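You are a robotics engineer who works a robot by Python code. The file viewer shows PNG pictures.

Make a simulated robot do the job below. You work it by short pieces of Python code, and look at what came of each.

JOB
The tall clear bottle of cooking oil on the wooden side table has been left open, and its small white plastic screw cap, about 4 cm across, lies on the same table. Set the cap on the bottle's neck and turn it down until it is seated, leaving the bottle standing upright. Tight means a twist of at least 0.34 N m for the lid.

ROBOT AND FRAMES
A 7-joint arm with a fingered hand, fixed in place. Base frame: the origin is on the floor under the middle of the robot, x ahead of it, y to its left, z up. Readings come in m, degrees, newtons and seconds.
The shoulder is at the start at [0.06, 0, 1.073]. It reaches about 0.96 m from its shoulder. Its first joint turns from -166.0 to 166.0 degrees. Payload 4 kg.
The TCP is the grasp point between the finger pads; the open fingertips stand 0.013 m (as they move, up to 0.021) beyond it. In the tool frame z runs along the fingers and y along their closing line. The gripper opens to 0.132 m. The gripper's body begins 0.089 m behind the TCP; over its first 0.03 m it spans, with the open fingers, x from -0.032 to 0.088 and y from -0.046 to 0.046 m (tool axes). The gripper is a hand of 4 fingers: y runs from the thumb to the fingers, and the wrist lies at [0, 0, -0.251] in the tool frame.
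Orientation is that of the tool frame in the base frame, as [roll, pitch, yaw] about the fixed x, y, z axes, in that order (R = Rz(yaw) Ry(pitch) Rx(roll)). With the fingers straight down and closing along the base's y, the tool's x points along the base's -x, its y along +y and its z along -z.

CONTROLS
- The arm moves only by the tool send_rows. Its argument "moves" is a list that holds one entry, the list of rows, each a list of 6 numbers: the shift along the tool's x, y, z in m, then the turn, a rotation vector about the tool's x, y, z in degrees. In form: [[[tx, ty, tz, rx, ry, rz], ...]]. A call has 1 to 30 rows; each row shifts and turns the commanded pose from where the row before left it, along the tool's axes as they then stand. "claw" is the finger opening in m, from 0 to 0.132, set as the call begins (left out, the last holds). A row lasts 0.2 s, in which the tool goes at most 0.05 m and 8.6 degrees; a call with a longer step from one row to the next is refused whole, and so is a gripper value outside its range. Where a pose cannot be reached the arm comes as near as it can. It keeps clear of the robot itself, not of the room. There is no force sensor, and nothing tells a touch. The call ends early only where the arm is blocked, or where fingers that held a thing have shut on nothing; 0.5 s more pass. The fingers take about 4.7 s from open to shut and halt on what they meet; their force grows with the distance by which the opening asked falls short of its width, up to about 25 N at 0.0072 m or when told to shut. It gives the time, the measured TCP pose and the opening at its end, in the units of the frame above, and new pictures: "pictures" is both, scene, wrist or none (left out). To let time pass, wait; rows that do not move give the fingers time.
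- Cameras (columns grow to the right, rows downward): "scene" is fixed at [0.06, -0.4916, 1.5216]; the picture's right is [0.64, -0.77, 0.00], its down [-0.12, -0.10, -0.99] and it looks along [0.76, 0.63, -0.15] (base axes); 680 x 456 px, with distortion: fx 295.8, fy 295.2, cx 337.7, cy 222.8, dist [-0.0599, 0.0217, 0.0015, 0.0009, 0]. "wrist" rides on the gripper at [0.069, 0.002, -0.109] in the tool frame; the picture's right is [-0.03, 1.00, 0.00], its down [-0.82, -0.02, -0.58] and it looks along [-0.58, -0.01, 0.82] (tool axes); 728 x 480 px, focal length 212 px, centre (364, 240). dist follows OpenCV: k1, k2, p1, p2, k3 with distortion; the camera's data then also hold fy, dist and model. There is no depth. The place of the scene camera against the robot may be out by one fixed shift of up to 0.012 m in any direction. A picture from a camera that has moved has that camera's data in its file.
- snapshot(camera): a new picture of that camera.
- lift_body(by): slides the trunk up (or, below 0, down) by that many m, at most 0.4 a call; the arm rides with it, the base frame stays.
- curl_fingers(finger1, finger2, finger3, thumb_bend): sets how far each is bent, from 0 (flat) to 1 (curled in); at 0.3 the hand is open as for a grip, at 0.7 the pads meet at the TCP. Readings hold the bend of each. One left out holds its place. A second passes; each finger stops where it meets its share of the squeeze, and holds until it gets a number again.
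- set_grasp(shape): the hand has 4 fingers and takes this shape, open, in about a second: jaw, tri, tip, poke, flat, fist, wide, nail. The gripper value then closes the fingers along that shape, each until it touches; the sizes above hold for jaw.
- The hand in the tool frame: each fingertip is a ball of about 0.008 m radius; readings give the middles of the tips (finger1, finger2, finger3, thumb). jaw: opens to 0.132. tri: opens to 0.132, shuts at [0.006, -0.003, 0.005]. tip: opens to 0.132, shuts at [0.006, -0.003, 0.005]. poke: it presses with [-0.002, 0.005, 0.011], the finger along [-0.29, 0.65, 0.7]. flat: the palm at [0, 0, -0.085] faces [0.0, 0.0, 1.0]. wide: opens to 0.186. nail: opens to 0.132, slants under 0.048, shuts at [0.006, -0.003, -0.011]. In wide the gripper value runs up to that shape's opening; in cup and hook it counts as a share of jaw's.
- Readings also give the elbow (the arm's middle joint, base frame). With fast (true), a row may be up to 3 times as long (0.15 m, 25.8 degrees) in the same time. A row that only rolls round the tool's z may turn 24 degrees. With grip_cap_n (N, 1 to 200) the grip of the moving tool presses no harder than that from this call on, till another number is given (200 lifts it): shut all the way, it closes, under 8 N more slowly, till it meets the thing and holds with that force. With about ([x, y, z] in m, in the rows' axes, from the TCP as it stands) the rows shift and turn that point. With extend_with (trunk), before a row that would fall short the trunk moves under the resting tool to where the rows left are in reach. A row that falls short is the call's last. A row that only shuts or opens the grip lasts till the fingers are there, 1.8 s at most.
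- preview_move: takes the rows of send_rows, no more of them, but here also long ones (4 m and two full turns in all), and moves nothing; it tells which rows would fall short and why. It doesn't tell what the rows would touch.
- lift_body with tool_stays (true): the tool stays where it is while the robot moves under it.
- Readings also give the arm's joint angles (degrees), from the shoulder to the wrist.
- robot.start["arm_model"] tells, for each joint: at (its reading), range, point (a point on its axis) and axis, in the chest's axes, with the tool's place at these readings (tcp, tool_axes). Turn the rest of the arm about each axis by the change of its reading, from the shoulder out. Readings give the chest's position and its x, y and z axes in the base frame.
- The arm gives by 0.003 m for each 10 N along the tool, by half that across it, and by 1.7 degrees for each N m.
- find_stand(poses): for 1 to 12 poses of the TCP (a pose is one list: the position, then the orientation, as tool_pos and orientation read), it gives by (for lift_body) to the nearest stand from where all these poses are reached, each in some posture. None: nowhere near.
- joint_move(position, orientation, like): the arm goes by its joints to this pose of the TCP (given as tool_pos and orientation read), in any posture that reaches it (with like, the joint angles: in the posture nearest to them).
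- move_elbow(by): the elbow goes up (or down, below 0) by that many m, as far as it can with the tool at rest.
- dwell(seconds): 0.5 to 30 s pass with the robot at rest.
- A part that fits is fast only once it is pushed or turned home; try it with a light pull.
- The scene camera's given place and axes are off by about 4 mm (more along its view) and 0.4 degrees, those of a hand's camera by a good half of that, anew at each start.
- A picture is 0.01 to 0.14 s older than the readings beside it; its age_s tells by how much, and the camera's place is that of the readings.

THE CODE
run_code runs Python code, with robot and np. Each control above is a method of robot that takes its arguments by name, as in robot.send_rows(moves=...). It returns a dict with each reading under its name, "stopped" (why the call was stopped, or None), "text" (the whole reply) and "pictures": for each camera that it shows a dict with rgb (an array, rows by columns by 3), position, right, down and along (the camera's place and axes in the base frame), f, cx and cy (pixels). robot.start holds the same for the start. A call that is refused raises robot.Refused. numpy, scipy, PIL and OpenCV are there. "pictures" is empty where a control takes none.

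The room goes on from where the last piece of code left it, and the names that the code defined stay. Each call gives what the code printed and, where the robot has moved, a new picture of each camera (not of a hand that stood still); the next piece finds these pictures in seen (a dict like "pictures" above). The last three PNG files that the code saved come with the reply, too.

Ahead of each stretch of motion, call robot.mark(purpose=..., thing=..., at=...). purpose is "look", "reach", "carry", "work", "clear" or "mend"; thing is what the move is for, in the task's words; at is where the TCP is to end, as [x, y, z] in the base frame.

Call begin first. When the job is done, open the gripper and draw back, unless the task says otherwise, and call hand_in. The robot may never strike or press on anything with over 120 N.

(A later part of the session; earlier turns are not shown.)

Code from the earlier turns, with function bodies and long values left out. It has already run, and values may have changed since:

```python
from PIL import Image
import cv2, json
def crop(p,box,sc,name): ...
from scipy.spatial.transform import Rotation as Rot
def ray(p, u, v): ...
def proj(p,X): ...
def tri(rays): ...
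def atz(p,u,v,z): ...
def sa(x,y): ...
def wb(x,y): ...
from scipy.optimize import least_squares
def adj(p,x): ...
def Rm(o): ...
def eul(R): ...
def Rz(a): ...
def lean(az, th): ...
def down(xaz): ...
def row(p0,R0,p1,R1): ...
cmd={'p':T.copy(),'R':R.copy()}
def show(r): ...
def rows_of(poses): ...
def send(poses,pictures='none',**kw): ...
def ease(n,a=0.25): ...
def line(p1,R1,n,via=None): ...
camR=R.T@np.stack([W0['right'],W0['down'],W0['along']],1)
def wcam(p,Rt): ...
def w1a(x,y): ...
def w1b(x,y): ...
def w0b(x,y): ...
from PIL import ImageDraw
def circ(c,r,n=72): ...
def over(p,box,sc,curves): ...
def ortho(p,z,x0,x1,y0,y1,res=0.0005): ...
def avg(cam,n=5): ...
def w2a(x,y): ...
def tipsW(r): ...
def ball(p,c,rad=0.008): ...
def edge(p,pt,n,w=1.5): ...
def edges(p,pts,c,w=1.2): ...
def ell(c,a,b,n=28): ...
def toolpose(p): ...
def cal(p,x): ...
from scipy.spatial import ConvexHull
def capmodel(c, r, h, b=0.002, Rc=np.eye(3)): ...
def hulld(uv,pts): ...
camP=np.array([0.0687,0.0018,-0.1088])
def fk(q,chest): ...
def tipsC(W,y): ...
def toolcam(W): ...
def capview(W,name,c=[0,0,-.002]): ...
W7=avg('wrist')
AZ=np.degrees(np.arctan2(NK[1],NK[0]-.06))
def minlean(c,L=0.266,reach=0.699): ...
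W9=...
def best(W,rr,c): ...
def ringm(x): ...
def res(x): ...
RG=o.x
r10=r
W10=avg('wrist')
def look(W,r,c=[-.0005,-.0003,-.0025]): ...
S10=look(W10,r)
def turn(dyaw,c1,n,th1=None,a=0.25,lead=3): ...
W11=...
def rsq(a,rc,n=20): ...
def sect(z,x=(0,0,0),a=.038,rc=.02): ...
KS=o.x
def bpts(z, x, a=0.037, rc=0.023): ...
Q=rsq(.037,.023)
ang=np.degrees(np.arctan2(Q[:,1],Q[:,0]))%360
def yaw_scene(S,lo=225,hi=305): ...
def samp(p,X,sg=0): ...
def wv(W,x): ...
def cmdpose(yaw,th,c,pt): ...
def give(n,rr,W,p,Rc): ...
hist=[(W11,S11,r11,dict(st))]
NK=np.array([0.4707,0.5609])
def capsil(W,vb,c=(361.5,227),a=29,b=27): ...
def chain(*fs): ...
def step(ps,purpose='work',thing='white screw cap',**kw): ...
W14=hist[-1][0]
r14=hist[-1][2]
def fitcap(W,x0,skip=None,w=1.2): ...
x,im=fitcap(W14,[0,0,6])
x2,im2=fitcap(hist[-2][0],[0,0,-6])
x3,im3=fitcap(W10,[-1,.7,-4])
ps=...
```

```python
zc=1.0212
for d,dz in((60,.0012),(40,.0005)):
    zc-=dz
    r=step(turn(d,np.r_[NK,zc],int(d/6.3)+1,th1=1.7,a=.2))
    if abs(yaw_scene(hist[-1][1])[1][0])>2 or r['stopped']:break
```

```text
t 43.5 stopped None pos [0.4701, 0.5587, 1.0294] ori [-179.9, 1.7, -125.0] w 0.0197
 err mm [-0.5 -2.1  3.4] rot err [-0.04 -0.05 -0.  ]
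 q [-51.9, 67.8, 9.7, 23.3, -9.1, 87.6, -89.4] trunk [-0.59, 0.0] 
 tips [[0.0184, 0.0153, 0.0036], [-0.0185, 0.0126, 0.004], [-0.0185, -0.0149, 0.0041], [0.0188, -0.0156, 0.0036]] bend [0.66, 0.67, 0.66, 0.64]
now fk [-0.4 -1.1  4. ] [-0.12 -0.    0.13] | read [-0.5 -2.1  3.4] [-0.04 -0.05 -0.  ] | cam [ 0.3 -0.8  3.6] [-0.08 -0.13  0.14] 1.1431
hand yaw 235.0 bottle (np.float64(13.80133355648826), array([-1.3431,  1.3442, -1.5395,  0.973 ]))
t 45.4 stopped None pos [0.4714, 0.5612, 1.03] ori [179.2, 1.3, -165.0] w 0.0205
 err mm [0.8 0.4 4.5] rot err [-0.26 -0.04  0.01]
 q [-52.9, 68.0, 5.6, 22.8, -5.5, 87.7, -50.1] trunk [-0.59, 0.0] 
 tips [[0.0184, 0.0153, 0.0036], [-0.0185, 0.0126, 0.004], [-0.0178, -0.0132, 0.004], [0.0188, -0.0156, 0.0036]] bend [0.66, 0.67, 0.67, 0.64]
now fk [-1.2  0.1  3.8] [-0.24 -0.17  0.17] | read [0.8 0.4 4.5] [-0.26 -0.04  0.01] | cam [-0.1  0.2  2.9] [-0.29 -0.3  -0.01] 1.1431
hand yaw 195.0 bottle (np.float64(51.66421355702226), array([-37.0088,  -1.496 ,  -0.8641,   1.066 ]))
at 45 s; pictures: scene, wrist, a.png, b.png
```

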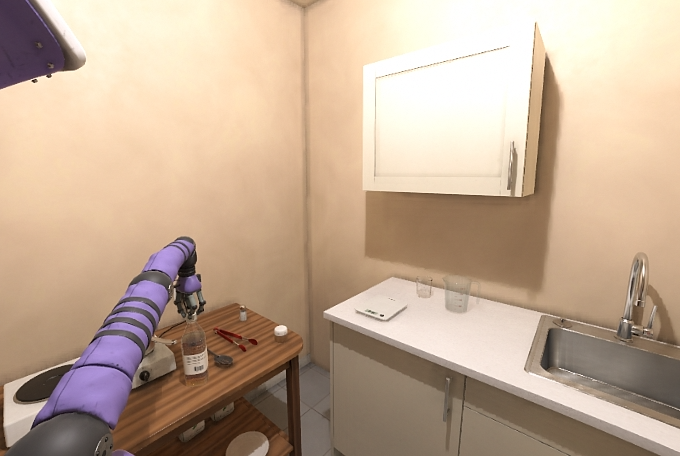

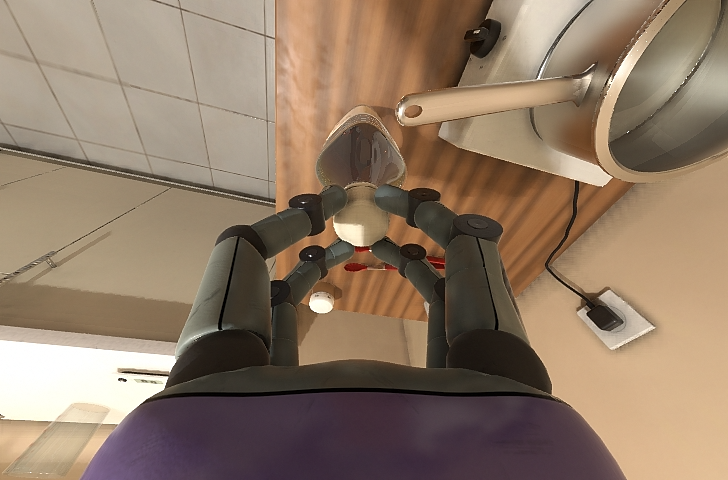

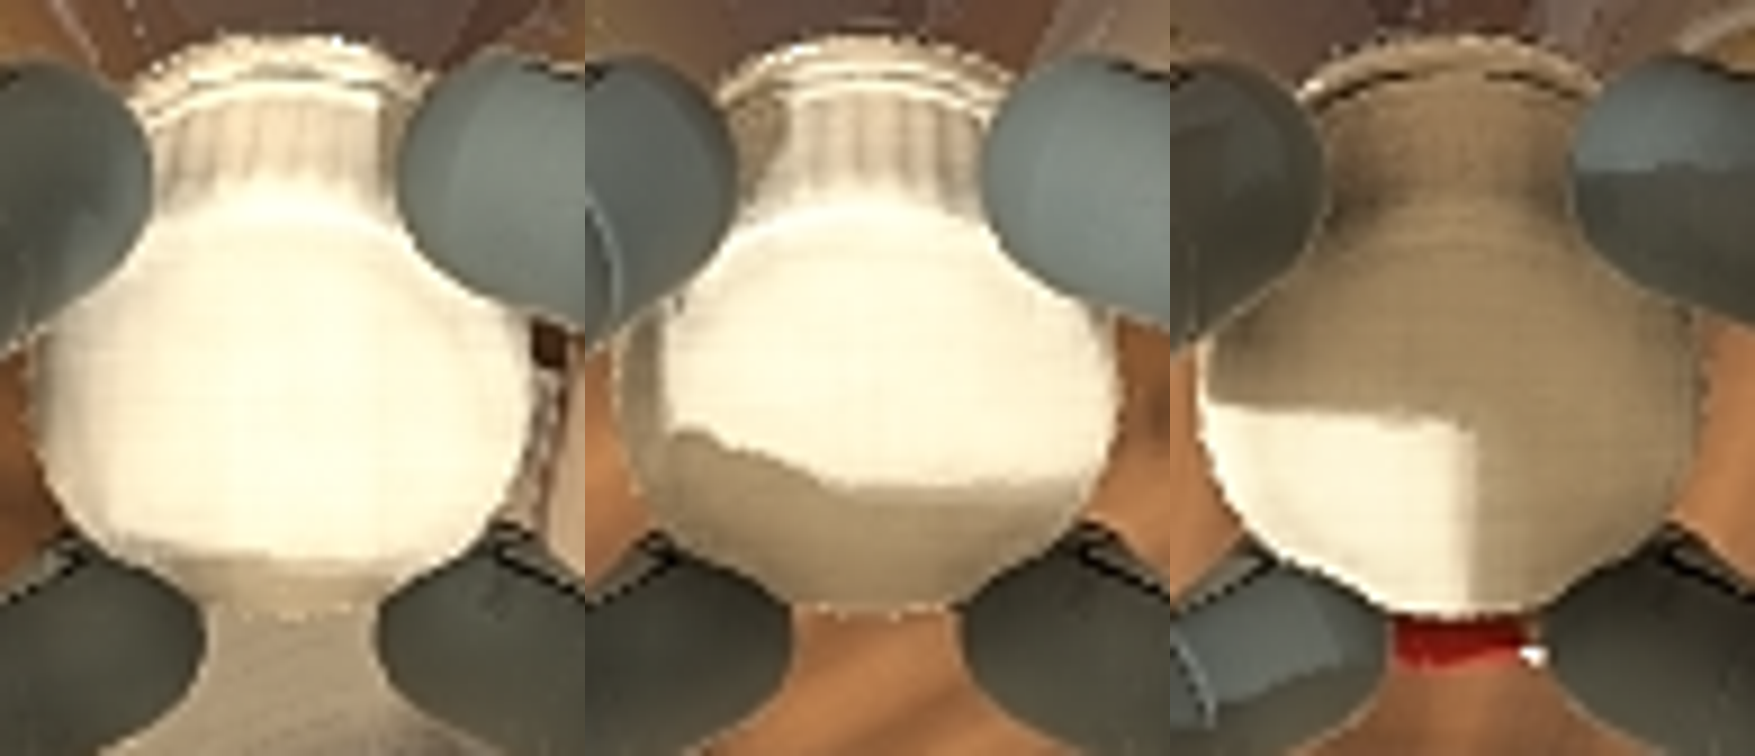

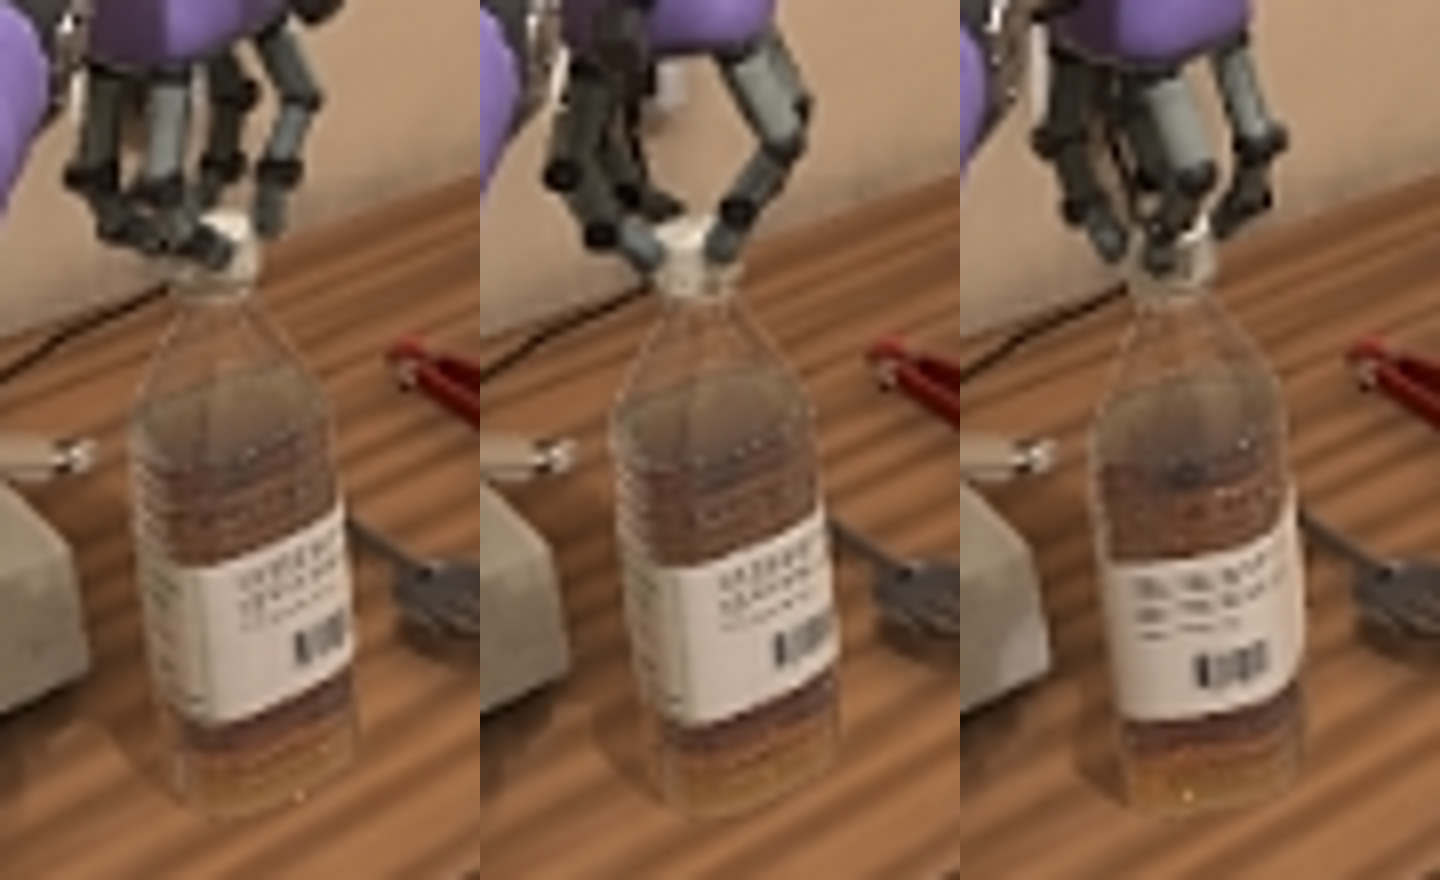

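```python
def enh(W,box=(330,178,395,255),sc=9,g=14):
    a=W['rgb'].astype(np.float32).mean(2);a=128+g*(a-cv2.GaussianBlur(a,(0,0),2.5))
    return cv2.resize(np.clip(a[box[1]:box[3],box[0]:box[2]],0,255).astype(np.uint8),None,fx=sc,fy=sc,interpolation=cv2.INTER_CUBIC)
Wn=avg('wrist',12)
Image.fromarray(np.vstack([np.hstack([enh(W) for W in(W7,W11,hist[2][0])]),np.hstack([enh(W) for W in(hist[-3][0],hist[-2][0],Wn)])])).save('a.png')
print(np.abs(Wn['rgb'].astype(int)-hist[-1][0]['rgb']).mean())
```

```text
2.634957837301587
at 45 s; pictures: a.png
```

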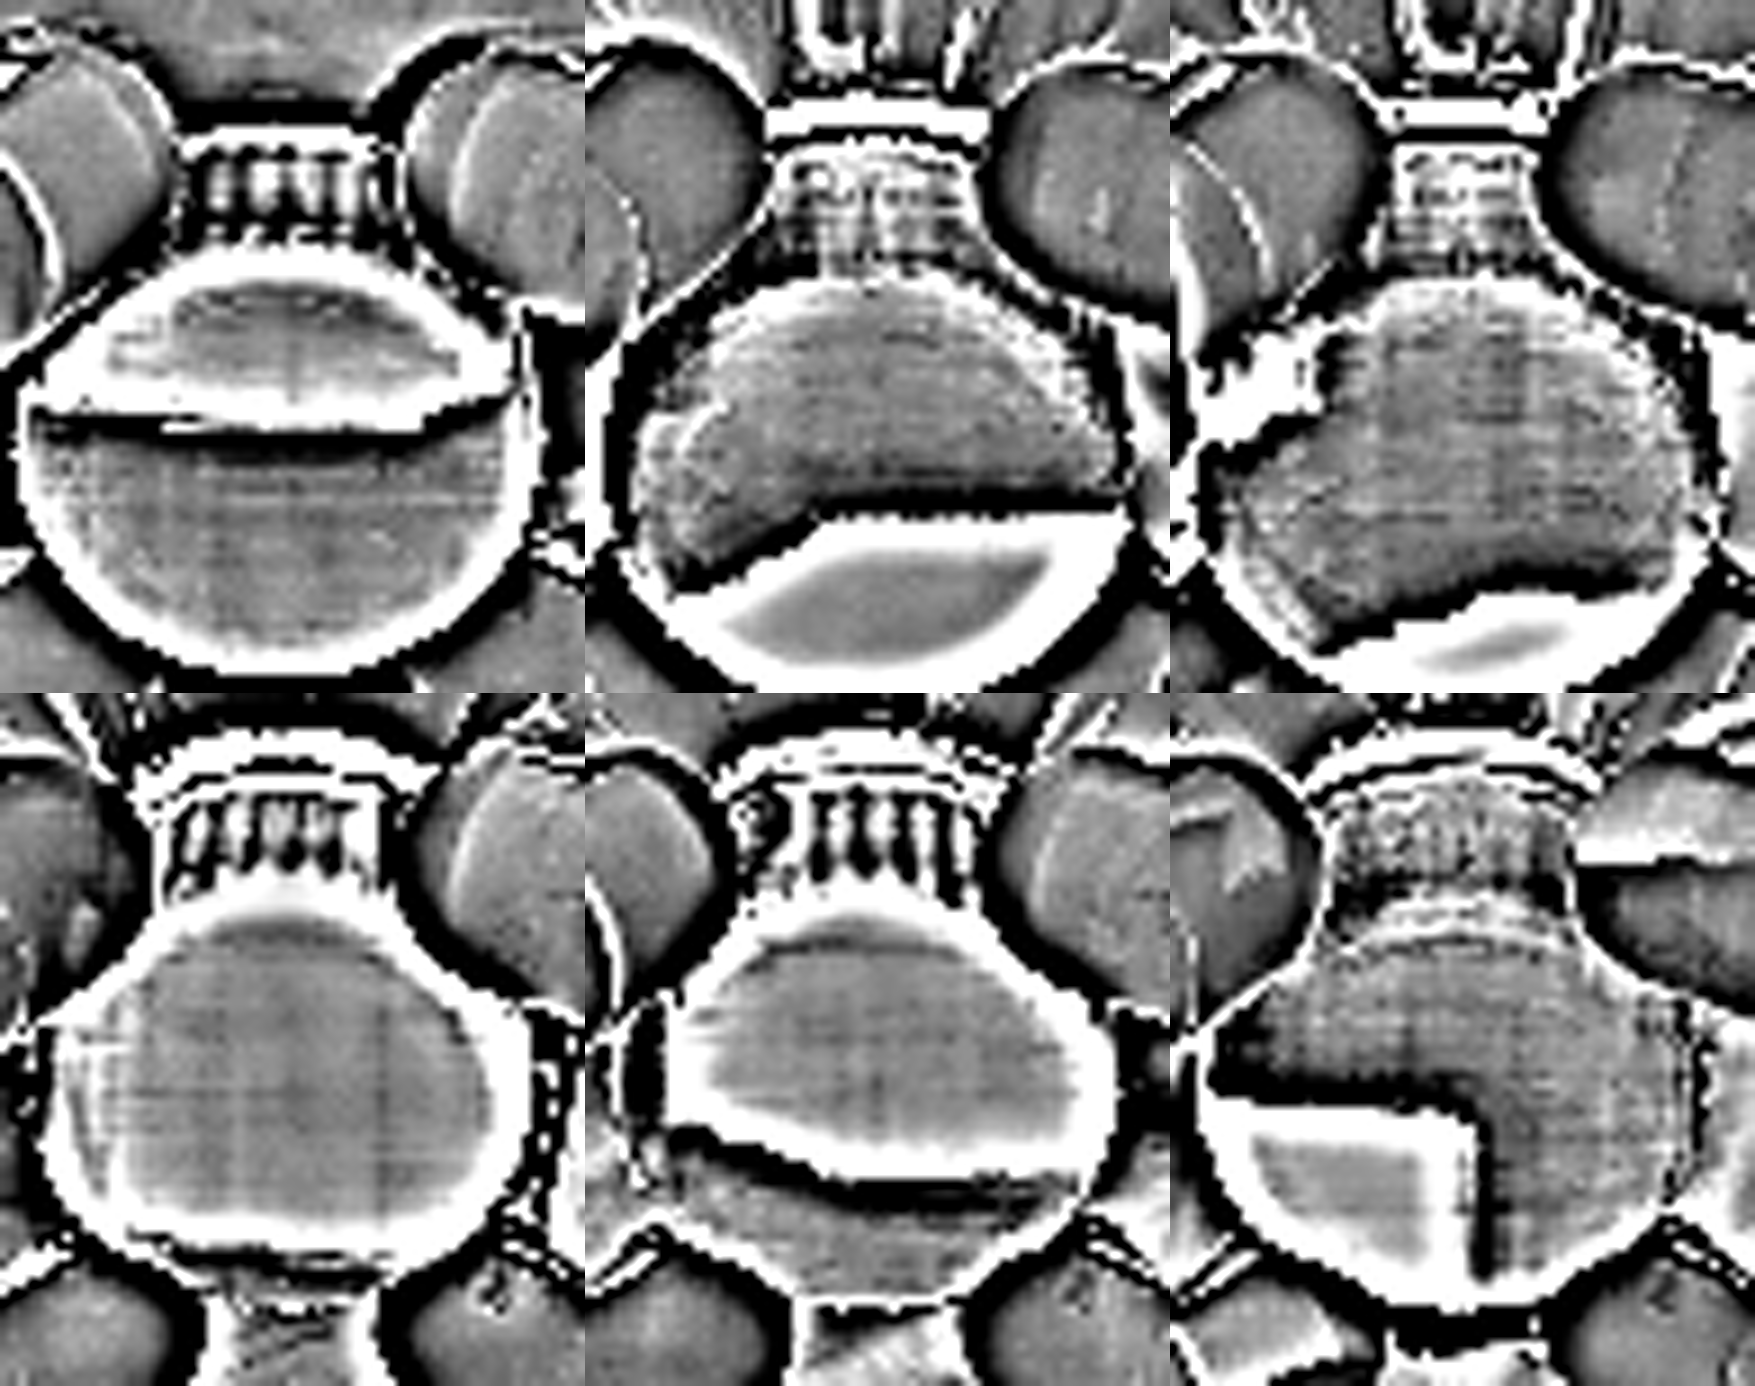

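```python
def yaw_scene(S,lo=225,hi=305):
    m=(ang>lo)&(ang<hi);zs=np.arange(.775,.875,.002);q=Q[m]
    def f(x):
        qq=q@Rz(x[0])[:2,:2].T+RG[:2]
        return np.vstack([np.c_[qq+np.array(x[1:3])*(1-(z-.75)/.265)/1e3,np.full(len(q),z)] for z in zs])
    ref=samp(adj(S10,KS),f(np.zeros(3)));A=adj(S,KS)
    y0=min(range(-60,45,2),key=lambda y:np.sum((samp(A,f([y,0,0]))-ref)**2))
    o=least_squares(lambda x:np.r_[(samp(A,f(x))*x[3]-ref).ravel()/100,x[1:3]/1.],[y0,0,0,1],x_scale=[1,1,1,.01],jac='3-point')
    return round(o.cost,1),o.x
r=step(chain(lambda:turn(0,np.r_[NK,1.0222],2,lead=1),lambda:turn(-16,np.r_[NK,1.0222],4)),'mend','bottle of cooking oil')
if yaw_scene(hist[-1][1])[1][0]>-27:
    r=step(turn(-34,np.r_[NK,1.0222],7),'mend','bottle of cooking oil')
```

```text
t 47.1 stopped None pos [0.4702, 0.5593, 1.0305] ori [179.3, 1.4, -149.1] w 0.0203
 err mm [-0.4 -1.5  2.3] rot err [-0.05  0.16 -0.09]
 q [-52.3, 67.6, 7.4, 23.4, -6.8, 87.5, -65.7] trunk [-0.59, 0.0] 
 tips [[0.0184, 0.0153, 0.0036], [-0.0185, 0.0126, 0.004], [-0.017, -0.0141, 0.0044], [0.0188, -0.0156, 0.0036]] bend [0.66, 0.68, 0.67, 0.64]
now fk [-0.6 -0.9  2.8] [ 0.03  0.08 -0.06] | read [-0.4 -1.5  2.3] [-0.05  0.16 -0.09] | cam [ 0.8 -0.9  1.7] [-0.1   0.01 -0.1 ] 1.143
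hand yaw 211.0 bottle (np.float64(37.3), array([-24.0719,  -0.5708,  -1.4643,   1.0722]))
t 49.1 stopped None pos [0.47, 0.5605, 1.0303] ori [-179.9, 1.6, -114.7] w 0.0199
 err mm [-0.6 -0.3  2.1] rot err [0.04 0.24 0.3 ]
 q [-51.7, 68.2, 10.9, 22.5, -10.0, 88.1, -99.4] trunk [-0.59, 0.0] 
 tips [[0.0184, 0.0153, 0.0036], [-0.0185, 0.0126, 0.004], [-0.017, -0.0141, 0.0044], [0.0188, -0.0156, 0.0036]] bend [0.66, 0.67, 0.67, 0.64]
now fk [-0.7 -0.6  2. ] [-0.01  0.21  0.25] | read [-0.6 -0.3  2.1] [0.04 0.24 0.3 ] | cam [-1.3  0.8  1.2] [-0.06  0.21  0.29] 1.1431
hand yaw 245.0 bottle (np.float64(19.1), array([10.4143,  0.7583, -0.8832,  0.9585]))
at 49 s; pictures: scene, wrist, a.png, b.png
```

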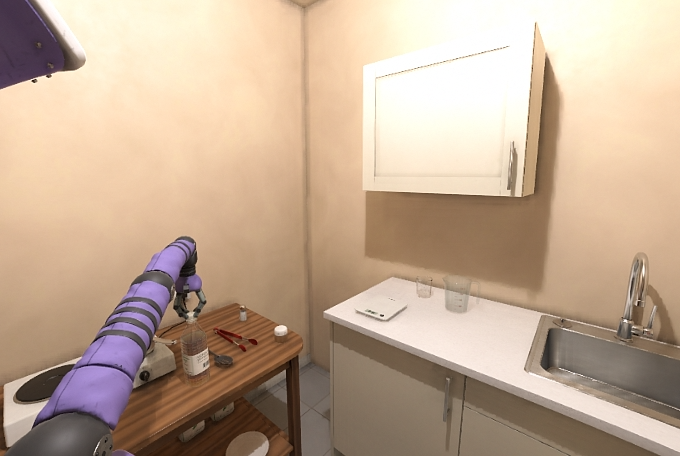

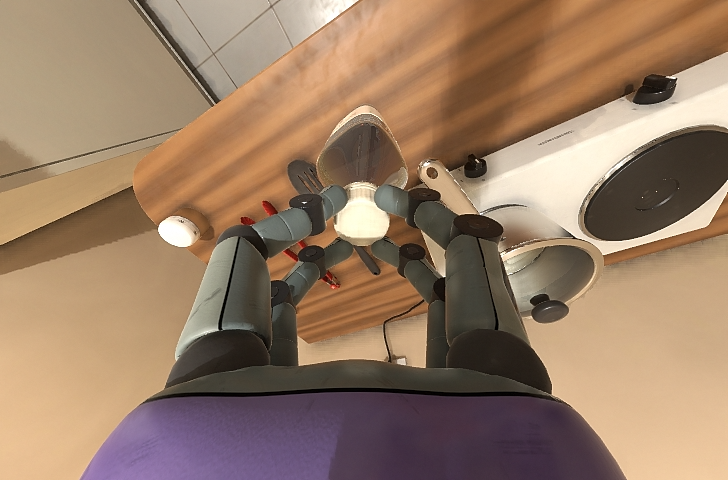

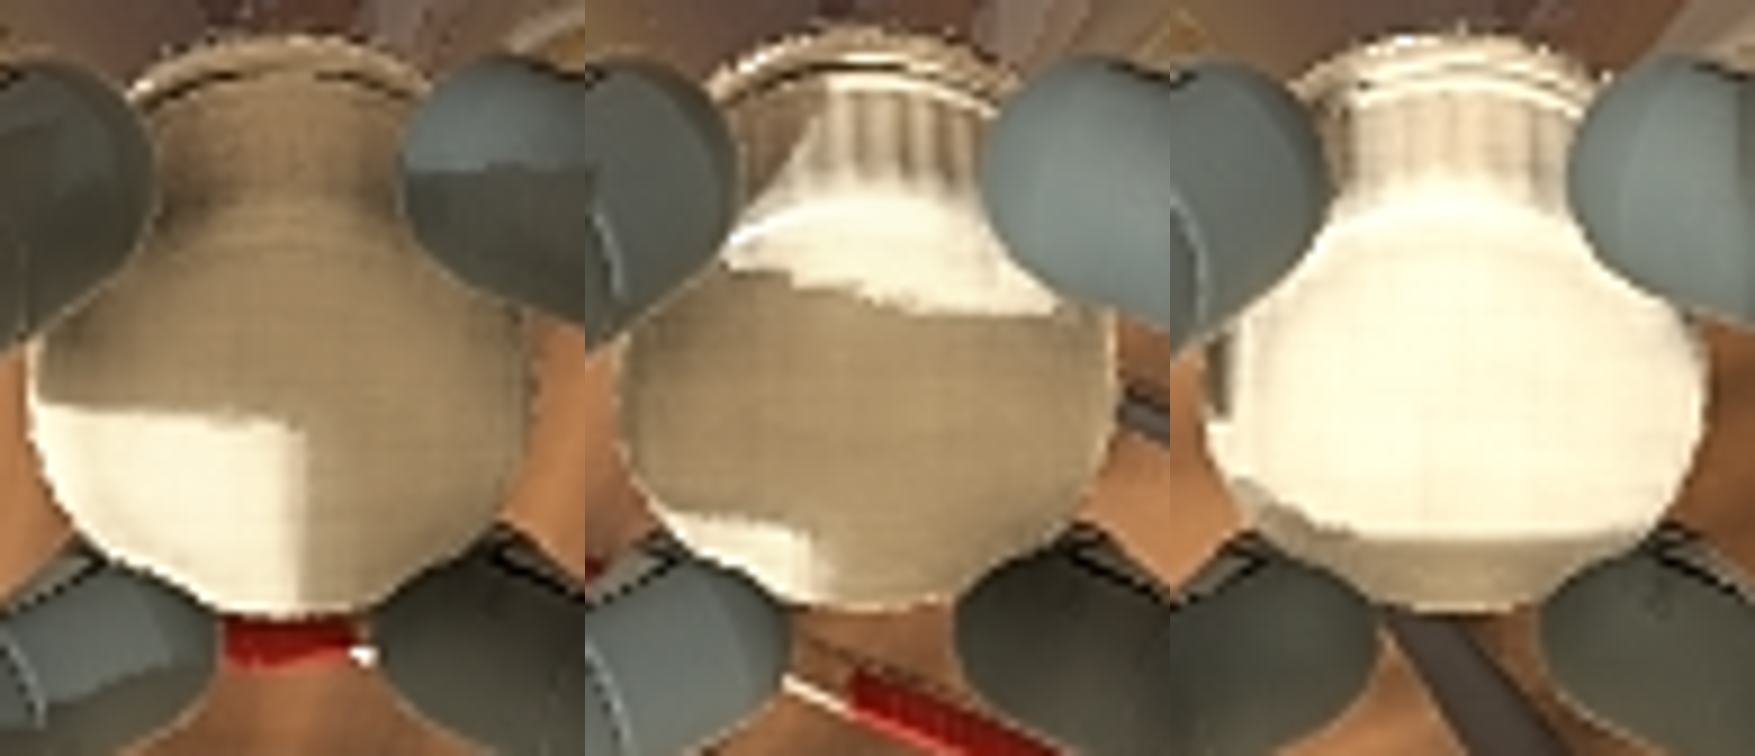

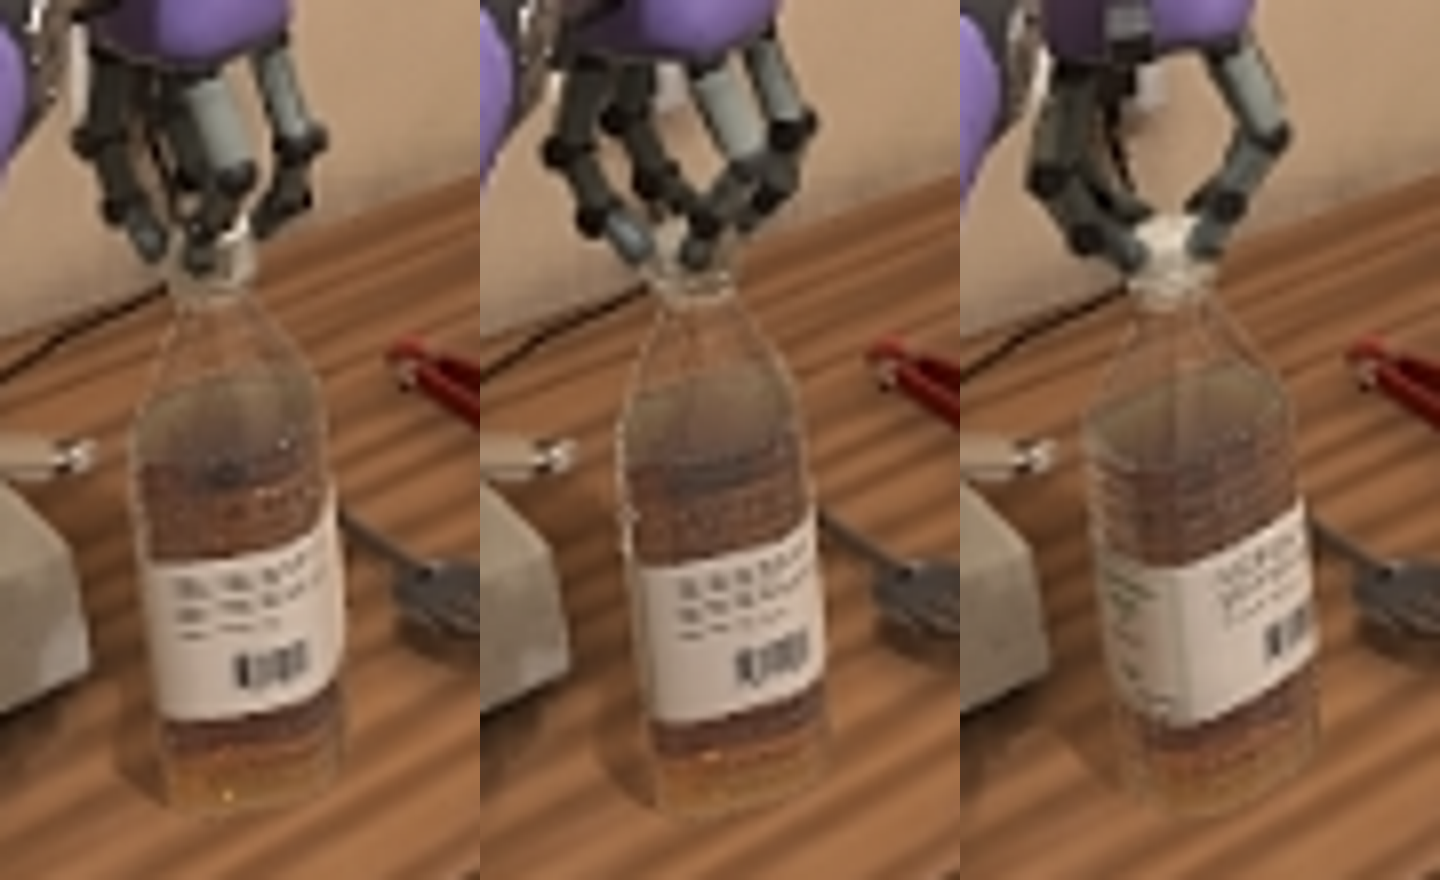

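```python
def gray(W):
    g=cv2.cvtColor(W['rgb'],cv2.COLOR_RGB2GRAY).astype(np.float32);g=g/(cv2.GaussianBlur(g,(0,0),12)+8)
    return np.clip(g*125,0,255).astype(np.uint8)
MASK=np.full((480,728),255,np.uint8);cv2.fillPoly(MASK,[np.array([(60,480),(130,385),(195,225),(290,175),(300,90),(430,90),(440,170),(520,210),(585,385),(640,480)])],0)
KM=np.array([[211.6,0,363.5],[0,211.6,239.5],[0,0,1]])
def axes(W):return np.stack([W['right'],W['down'],W['along']],1)
def track(Wa,Wb,pts):
    # warp b into a by the table plane, then LK
    Ra,Rb=axes(Wa),axes(Wb);n=Ra.T@[0,0,1];d=0.72-Wa['position'][2]
    Hm=KM@Rb.T@(Ra+np.outer(Wa['position']-Wb['position'],n)/d)@np.linalg.inv(KM)
    ga=gray(Wa);gb=cv2.warpPerspective(gray(Wb),Hm,(728,480),flags=cv2.INTER_CUBIC|cv2.WARP_INVERSE_MAP)
    kw=dict(winSize=(15,15),maxLevel=2,criteria=(3,60,.001))
    p1,s1,_=cv2.calcOpticalFlowPyrLK(ga,gb,pts,None,**kw);p0,s2,_=cv2.calcOpticalFlowPyrLK(gb,ga,p1,None,**kw)
    pb=cv2.perspectiveTransform(p1.astype(float),Hm)[:,0]
    ok=(s1[:,0]>0)&(s2[:,0]>0)&(np.linalg.norm((p0-pts)[:,0],axis=1)<.2)&(pb[:,0]>8)&(pb[:,0]<720)&(pb[:,1]>8)&(pb[:,1]<472)
    ok[ok]&=MASK[pb[ok,1].astype(int),pb[ok,0].astype(int)]>0
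    return pb,ok
def relposes(Wa,Ws):
    pts=cv2.goodFeaturesToTrack(gray(Wa),350,.01,7,mask=MASK,blockSize=5)
    D=np.c_[pts[:,0],np.ones(len(pts))]@np.linalg.inv(KM).T@axes(Wa).T
    tr=[track(Wa,W,pts) for W in Ws];m=len(Ws);n=len(pts)
    from scipy.sparse import lil_matrix
    def res(x):
        out=[];rho=x[6*m:]
        for i,(W,(pb,ok)) in enumerate(zip(Ws,tr)):
            Rb=Rot.from_rotvec(x[6*i+3:6*i+6],degrees=True).as_matrix()@axes(W);t=Wa['position']-W['position']-x[6*i:6*i+3]/1e3
            c=(D+rho[:,None]*t)@Rb;uv=c[:,:2]/c[:,2:]*211.6+[363.5,239.5];out.append(((uv-pb)*ok[:,None]/.15).ravel())
        return np.concatenate(out+[x[:6*m]/np.tile([1,1,1,1,1,1],m),(rho-1.8)/1.5])
    Sp=lil_matrix((2*n*m+6*m+n,6*m+n))
    for i in range(m):
        Sp[2*n*i:2*n*(i+1),6*i:6*i+6]=1;Sp[2*n*i+np.arange(2*n),6*m+np.arange(2*n)//2]=1
    Sp[2*n*m+np.arange(6*m+n),np.arange(6*m+n)]=1
    from scipy.optimize._numdiff import approx_derivative,group_columns
    x=np.r_[np.zeros(6*m),np.full(n,1.8)];gr=group_columns(Sp)
    for it in range(25):
        f=res(x);J=approx_derivative(res,x,sparsity=(Sp,gr)).toarray();w=1/(1+(f/max(1.5,30*.6**it))**2);w[2*n*m:]=1
        x-=np.linalg.solve(J.T@(J*w[:,None]),J.T@(w*f))
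    return x[:6*m].reshape(m,6),[int(t[1].sum()) for t in tr]
def yawerr(ia,idx,extra):
    Wa=hist[ia][0];x,cnt=relposes(Wa,[hist[i][0] for i in idx+extra])
    Rc=lambda i:lean(AZ,hist[i][3]['th'])@down(hist[i][3]['yaw'])
    for k,i in enumerate(idx):
        W=hist[i][0];Rb=Rot.from_rotvec(x[k,3:],degrees=True).as_matrix()@axes(W)
        e=Rot.from_matrix(Rb@np.linalg.inv(axes(Wa))@(Rc(i)@Rc(ia).T).T).as_rotvec(degrees=True)
        dp=(W['position']+x[k,:3]/1e3-Rb@np.linalg.inv(camR)@camP)-toolpose(Wa)[0]
        print(i,'yaw',hist[i][3]['yaw'],'rot err change',e.round(3),'moved mm',(dp*1e3).round(2),'cmd moved',((hist[i][4]['p']-hist[ia][4]['p'])*1e3).round(2),cnt[k])
r=step([(cmd['p'],cmd['R'])],'reach',claw=0.027)
print([(i,h[3]['yaw']) for i,h in enumerate(hist)])
yawerr(8,[9,5,7,6],[4])
```

```text
t 50.2 stopped None pos [0.4705, 0.5605, 1.0302] ori [-179.8, 1.6, -114.7] w 0.0262
 err mm [-0.1 -0.3  2. ] rot err [-0.01  0.15  0.3 ]
 q [-51.7, 68.1, 10.9, 22.8, -10.1, 87.9, -99.4] trunk [-0.59, 0.0] 
 tips [[0.0181, 0.0191, 0.0037], [-0.0175, 0.0168, 0.0044], [-0.0183, -0.0176, 0.0035], [0.0173, -0.0189, 0.0038]] bend [0.64, 0.65, 0.64, 0.62]
now fk [-0.6 -0.7  1.4] [-0.07  0.12  0.31] | read [-0.1 -0.3  2. ] [-0.01  0.15  0.3 ] | cam [-0.8  0.8  1. ] [-0.08  0.12  0.26] 1.143
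hand yaw 245.0 bottle (np.float64(21.5), array([11.1517,  0.5224, -1.1975,  0.9694]))
[(0, 135.0), (1, 129.0), (2, 147.0), (3, 315.0), (4, 295.0), (5, 235.0), (6, 195.0), (7, 211.0), (8, 245.0), (9, 245.0)]
9 yaw 245.0 rot err change [-0.063 -0.038 -0.017] moved mm [ 1.01  0.29 -0.41] cmd moved [0. 0. 0.] 109
5 yaw 235.0 rot err change [-0.135 -0.199 -0.247] moved mm [-1.76  0.62 -0.85] cmd moved [ 0.   0.  -2.2] 46
7 yaw 211.0 rot err change [ 1.09  -0.011  1.546] moved mm [0.2  2.67 2.03] cmd moved [0. 0. 0.] 12
6 yaw 195.0 rot err change [-0.145  0.794 -0.059] moved mm [-1.5   0.18 -2.4 ] cmd moved [ 0.   0.  -2.7] 2
at 50 s; pictures: scene, wrist, a.png, b.png
```

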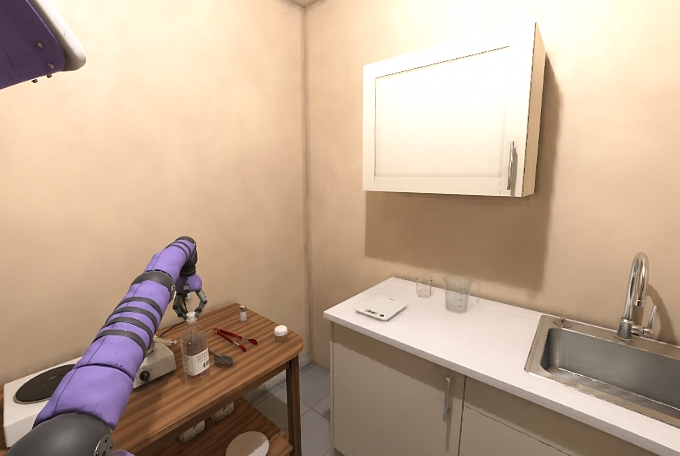

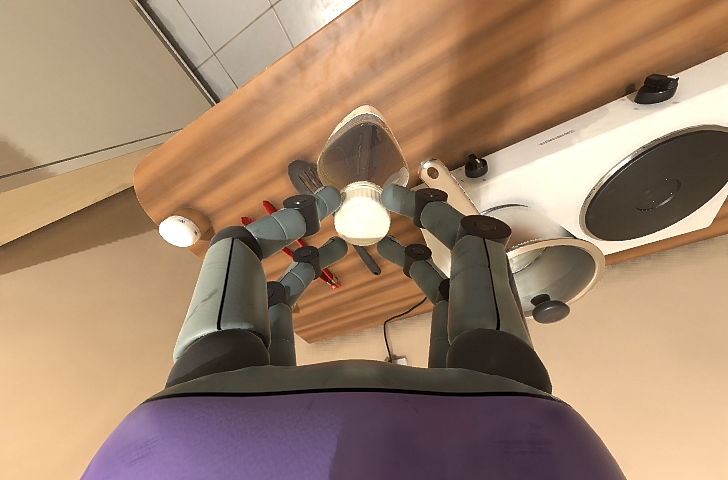

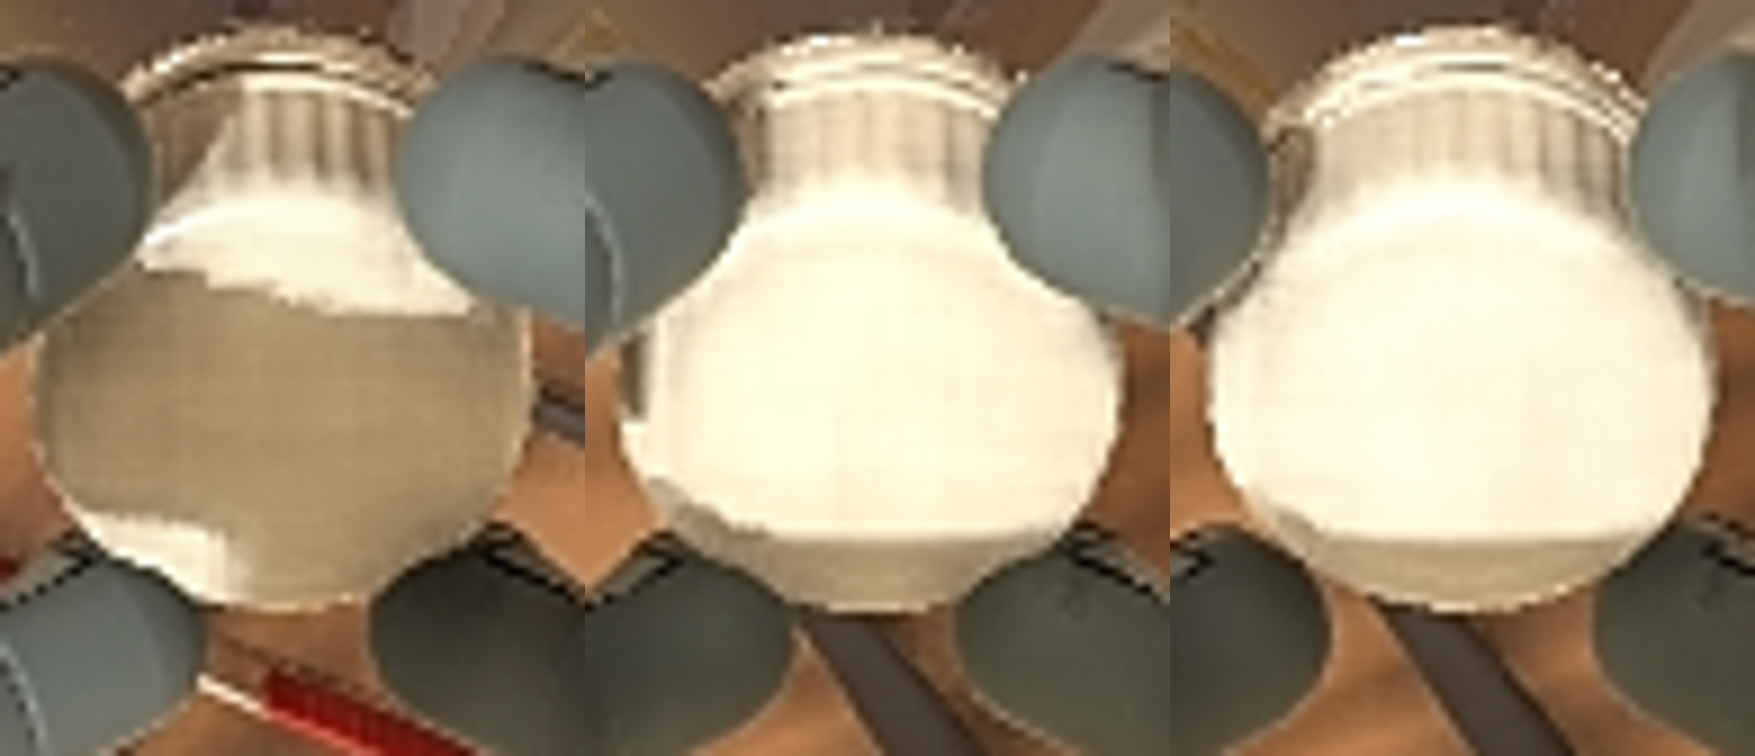

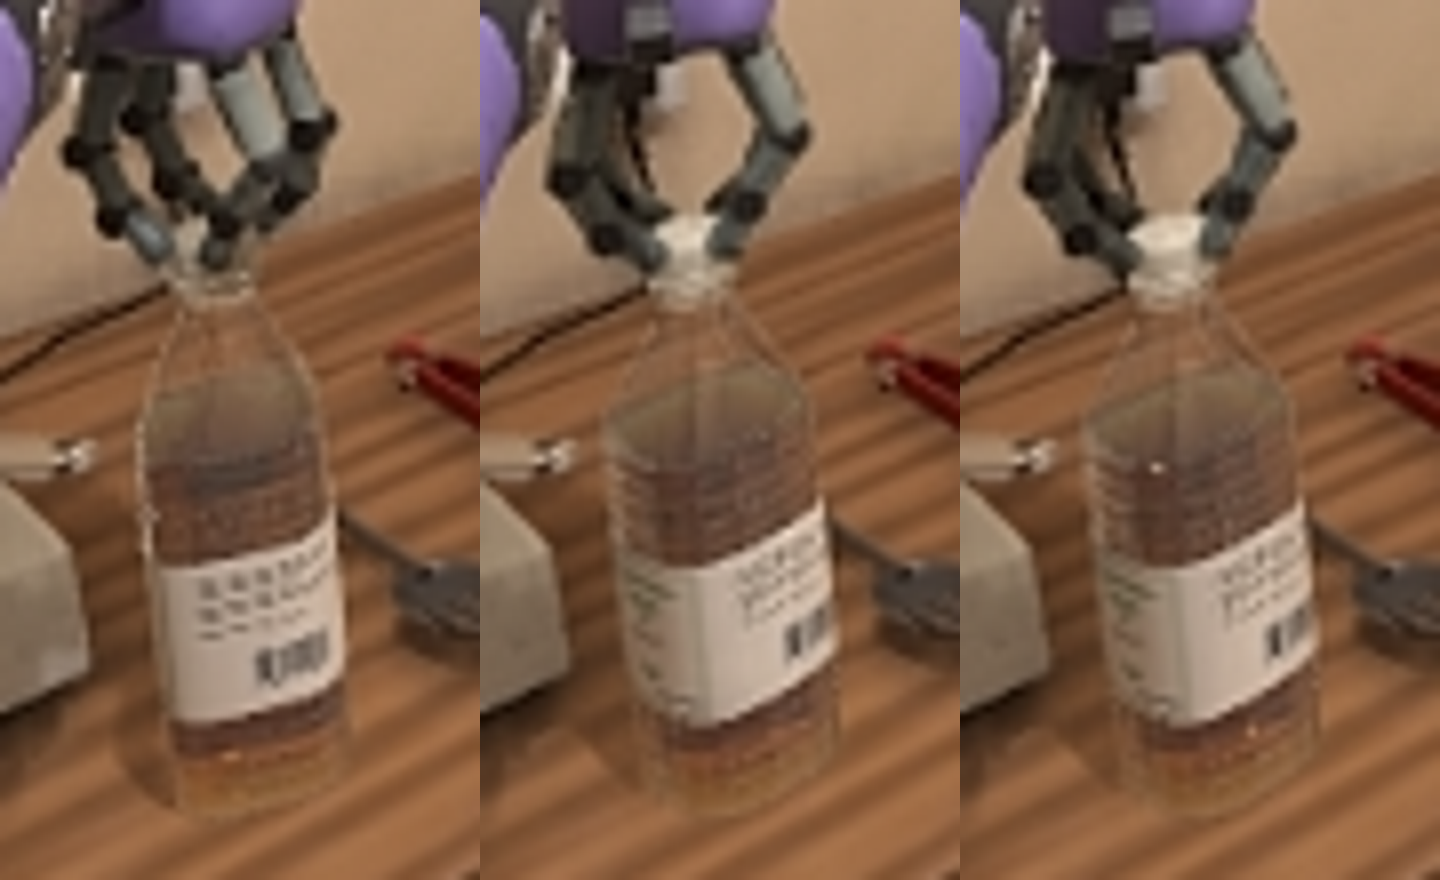

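```python
x,im=fitcap(hist[-1][0],[0,0,5]);print('cap in tool',x,(cmd['R']@x).round(2))
NK=np.array([0.4706,0.5611])
r=step(turn(0,np.r_[NK,1.0305],2,th1=2.3,lead=1),'reach')
x,im=fitcap(hist[-1][0],[0,0,13]);print('cap in tool',x,(cmd['R']@x).round(2))
```

```text
cap in tool [0.2116 0.1466 3.9009] [-0.15 -0.04 -3.91]
t 51.1 stopped None pos [0.4697, 0.5621, 1.0372] ori [-179.6, 2.0, -114.7] w 0.0263
 err mm [-0.8  1.2  0.7] rot err [-0.21  0.15  0.29]
 q [-51.8, 67.9, 10.9, 21.8, -10.1, 88.7, -99.4] trunk [-0.59, 0.0] 
 tips [[0.0174, 0.0194, 0.0034], [-0.0179, 0.0195, 0.0052], [-0.0183, -0.0186, 0.0052], [0.0182, -0.0193, 0.0052]] bend [0.63, 0.63, 0.63, 0.62]
now fk [-0.2 -0.3  1.3] [-0.24  0.25  0.23] | read [-0.8  1.2  0.7] [-0.21  0.15  0.29] | cam [0.3 2.  1.9] [-0.16  0.05  0.22] 1.1431
hand yaw 245.0 bottle (np.float64(21.4), array([11.0729,  0.5781, -1.1785,  0.9587]))
cap in tool [-0.6192  0.4164 14.9619] [  0.24   1.22 -14.93]
at 51 s; pictures: scene, wrist, a.png, b.png
```

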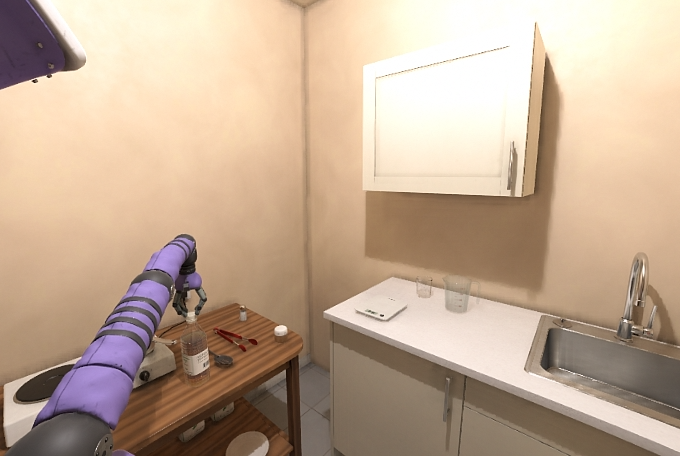

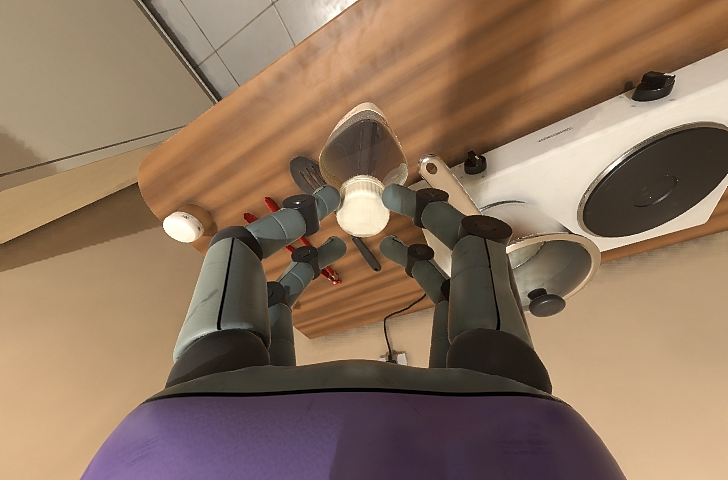

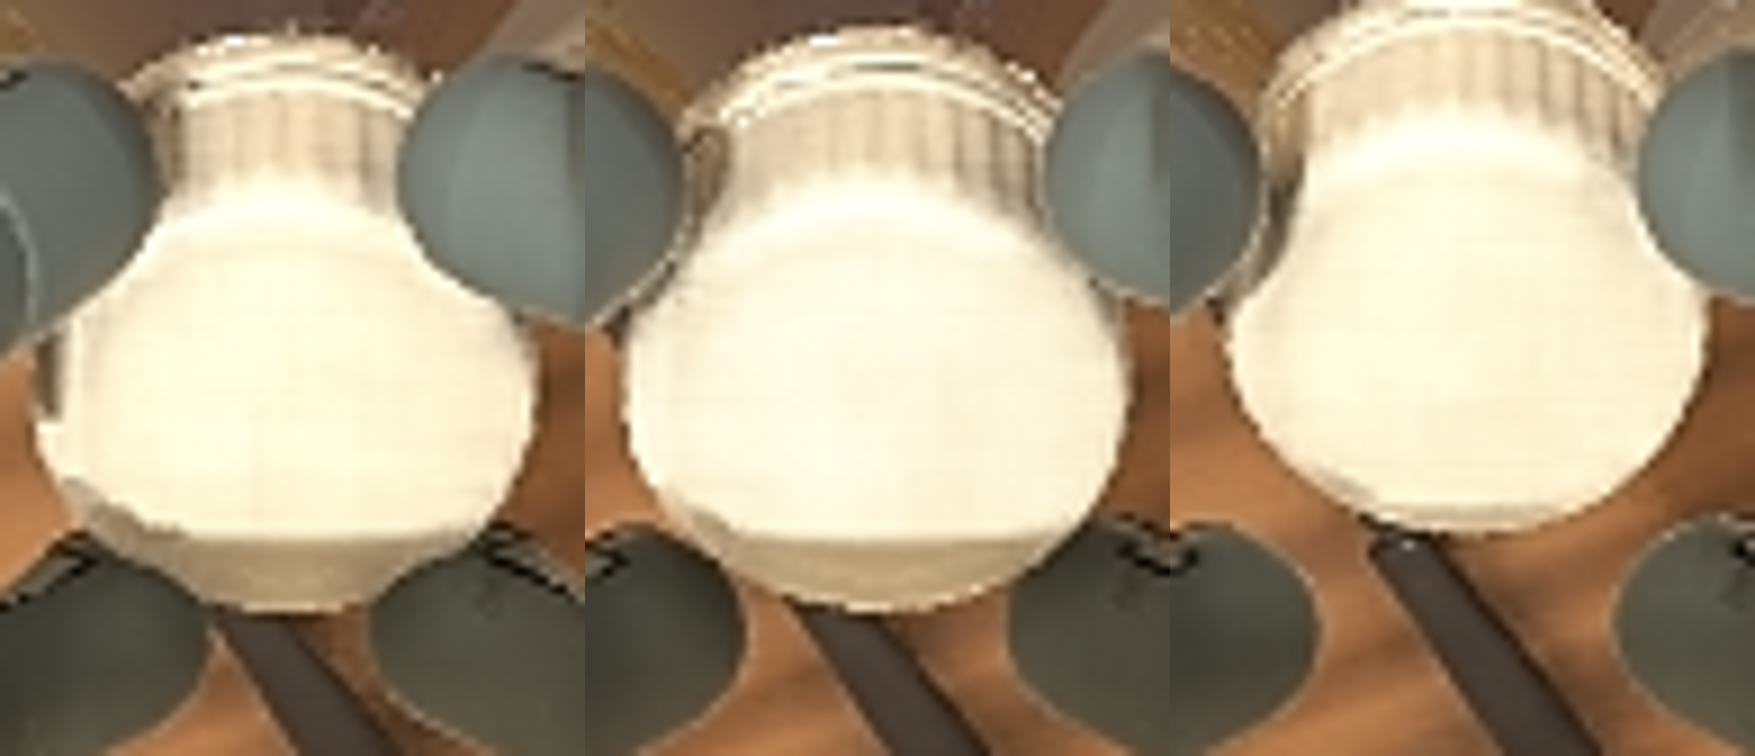

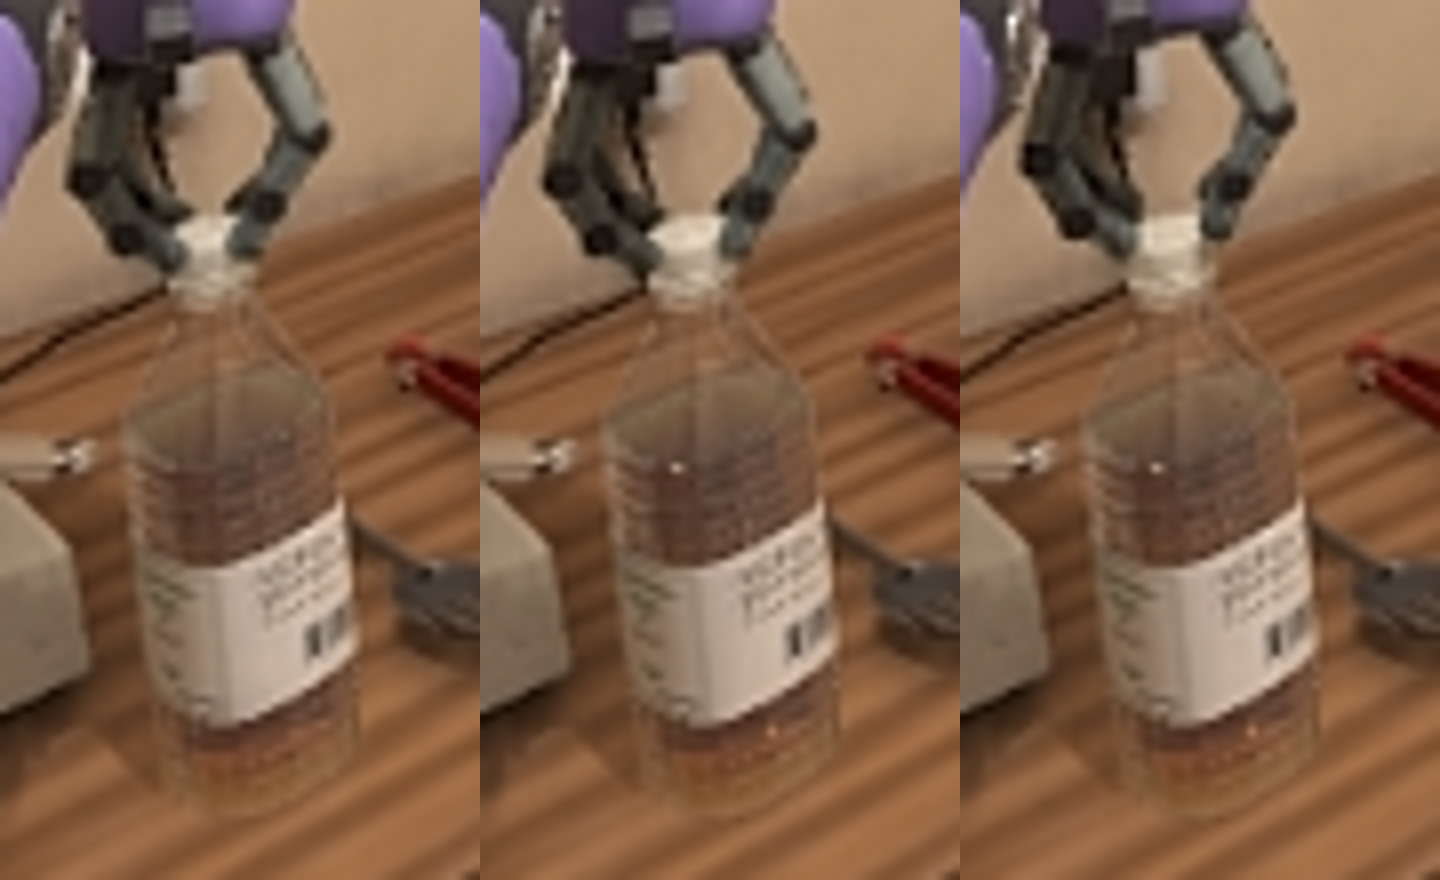

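```python
r=step(chain(lambda:[(cmd['p'],cmd['R'])]*4,lambda:turn(0,np.r_[NK,1.019],6,th1=2.1,lead=1)),claw=0.007,grip_cap_n=25)
yawerr(10,[11,9],[5])
```

```text
t 54.0 stopped None pos [0.469, 0.5613, 1.0386] ori [-179.4, 2.4, -114.7] w 0.0117
 err mm [-1.5  0.4 13.6] rot err [ 0.23 -0.32  0.29]
 q [-51.6, 66.2, 10.9, 25.4, -10.1, 86.3, -99.0] trunk [-0.59, 0.0] 
 tips [[0.0178, 0.0144, 0.0057], [-0.0181, 0.0105, 0.0044], [-0.0175, -0.0112, 0.0041], [0.0188, -0.0122, 0.0045]] bend [0.66, 0.7, 0.68, 0.66]
now fk [-1.   0.6 12.5] [ 0.31 -0.27  0.26] | read [-1.5  0.4 13.6] [ 0.23 -0.32  0.29] | cam [-1.6  0.6 13.2] [ 0.27 -0.41  0.23] 1.1428
hand yaw 245.0 bottle (np.float64(22.7), array([10.2718,  0.9493, -1.4749,  0.9521]))
11 yaw 245.0 rot err change [ 0.441 -0.456  0.011] moved mm [-2.12  0.23  0.  ] cmd moved [  0.01   0.02 -11.5 ] 96
9 yaw 245.0 rot err change [0.175 0.074 0.012] moved mm [ -0.05  -0.61 -10.91] cmd moved [ 0.14 -0.15 -8.3 ] 87
at 54 s; pictures: scene, wrist, a.png, b.png
```

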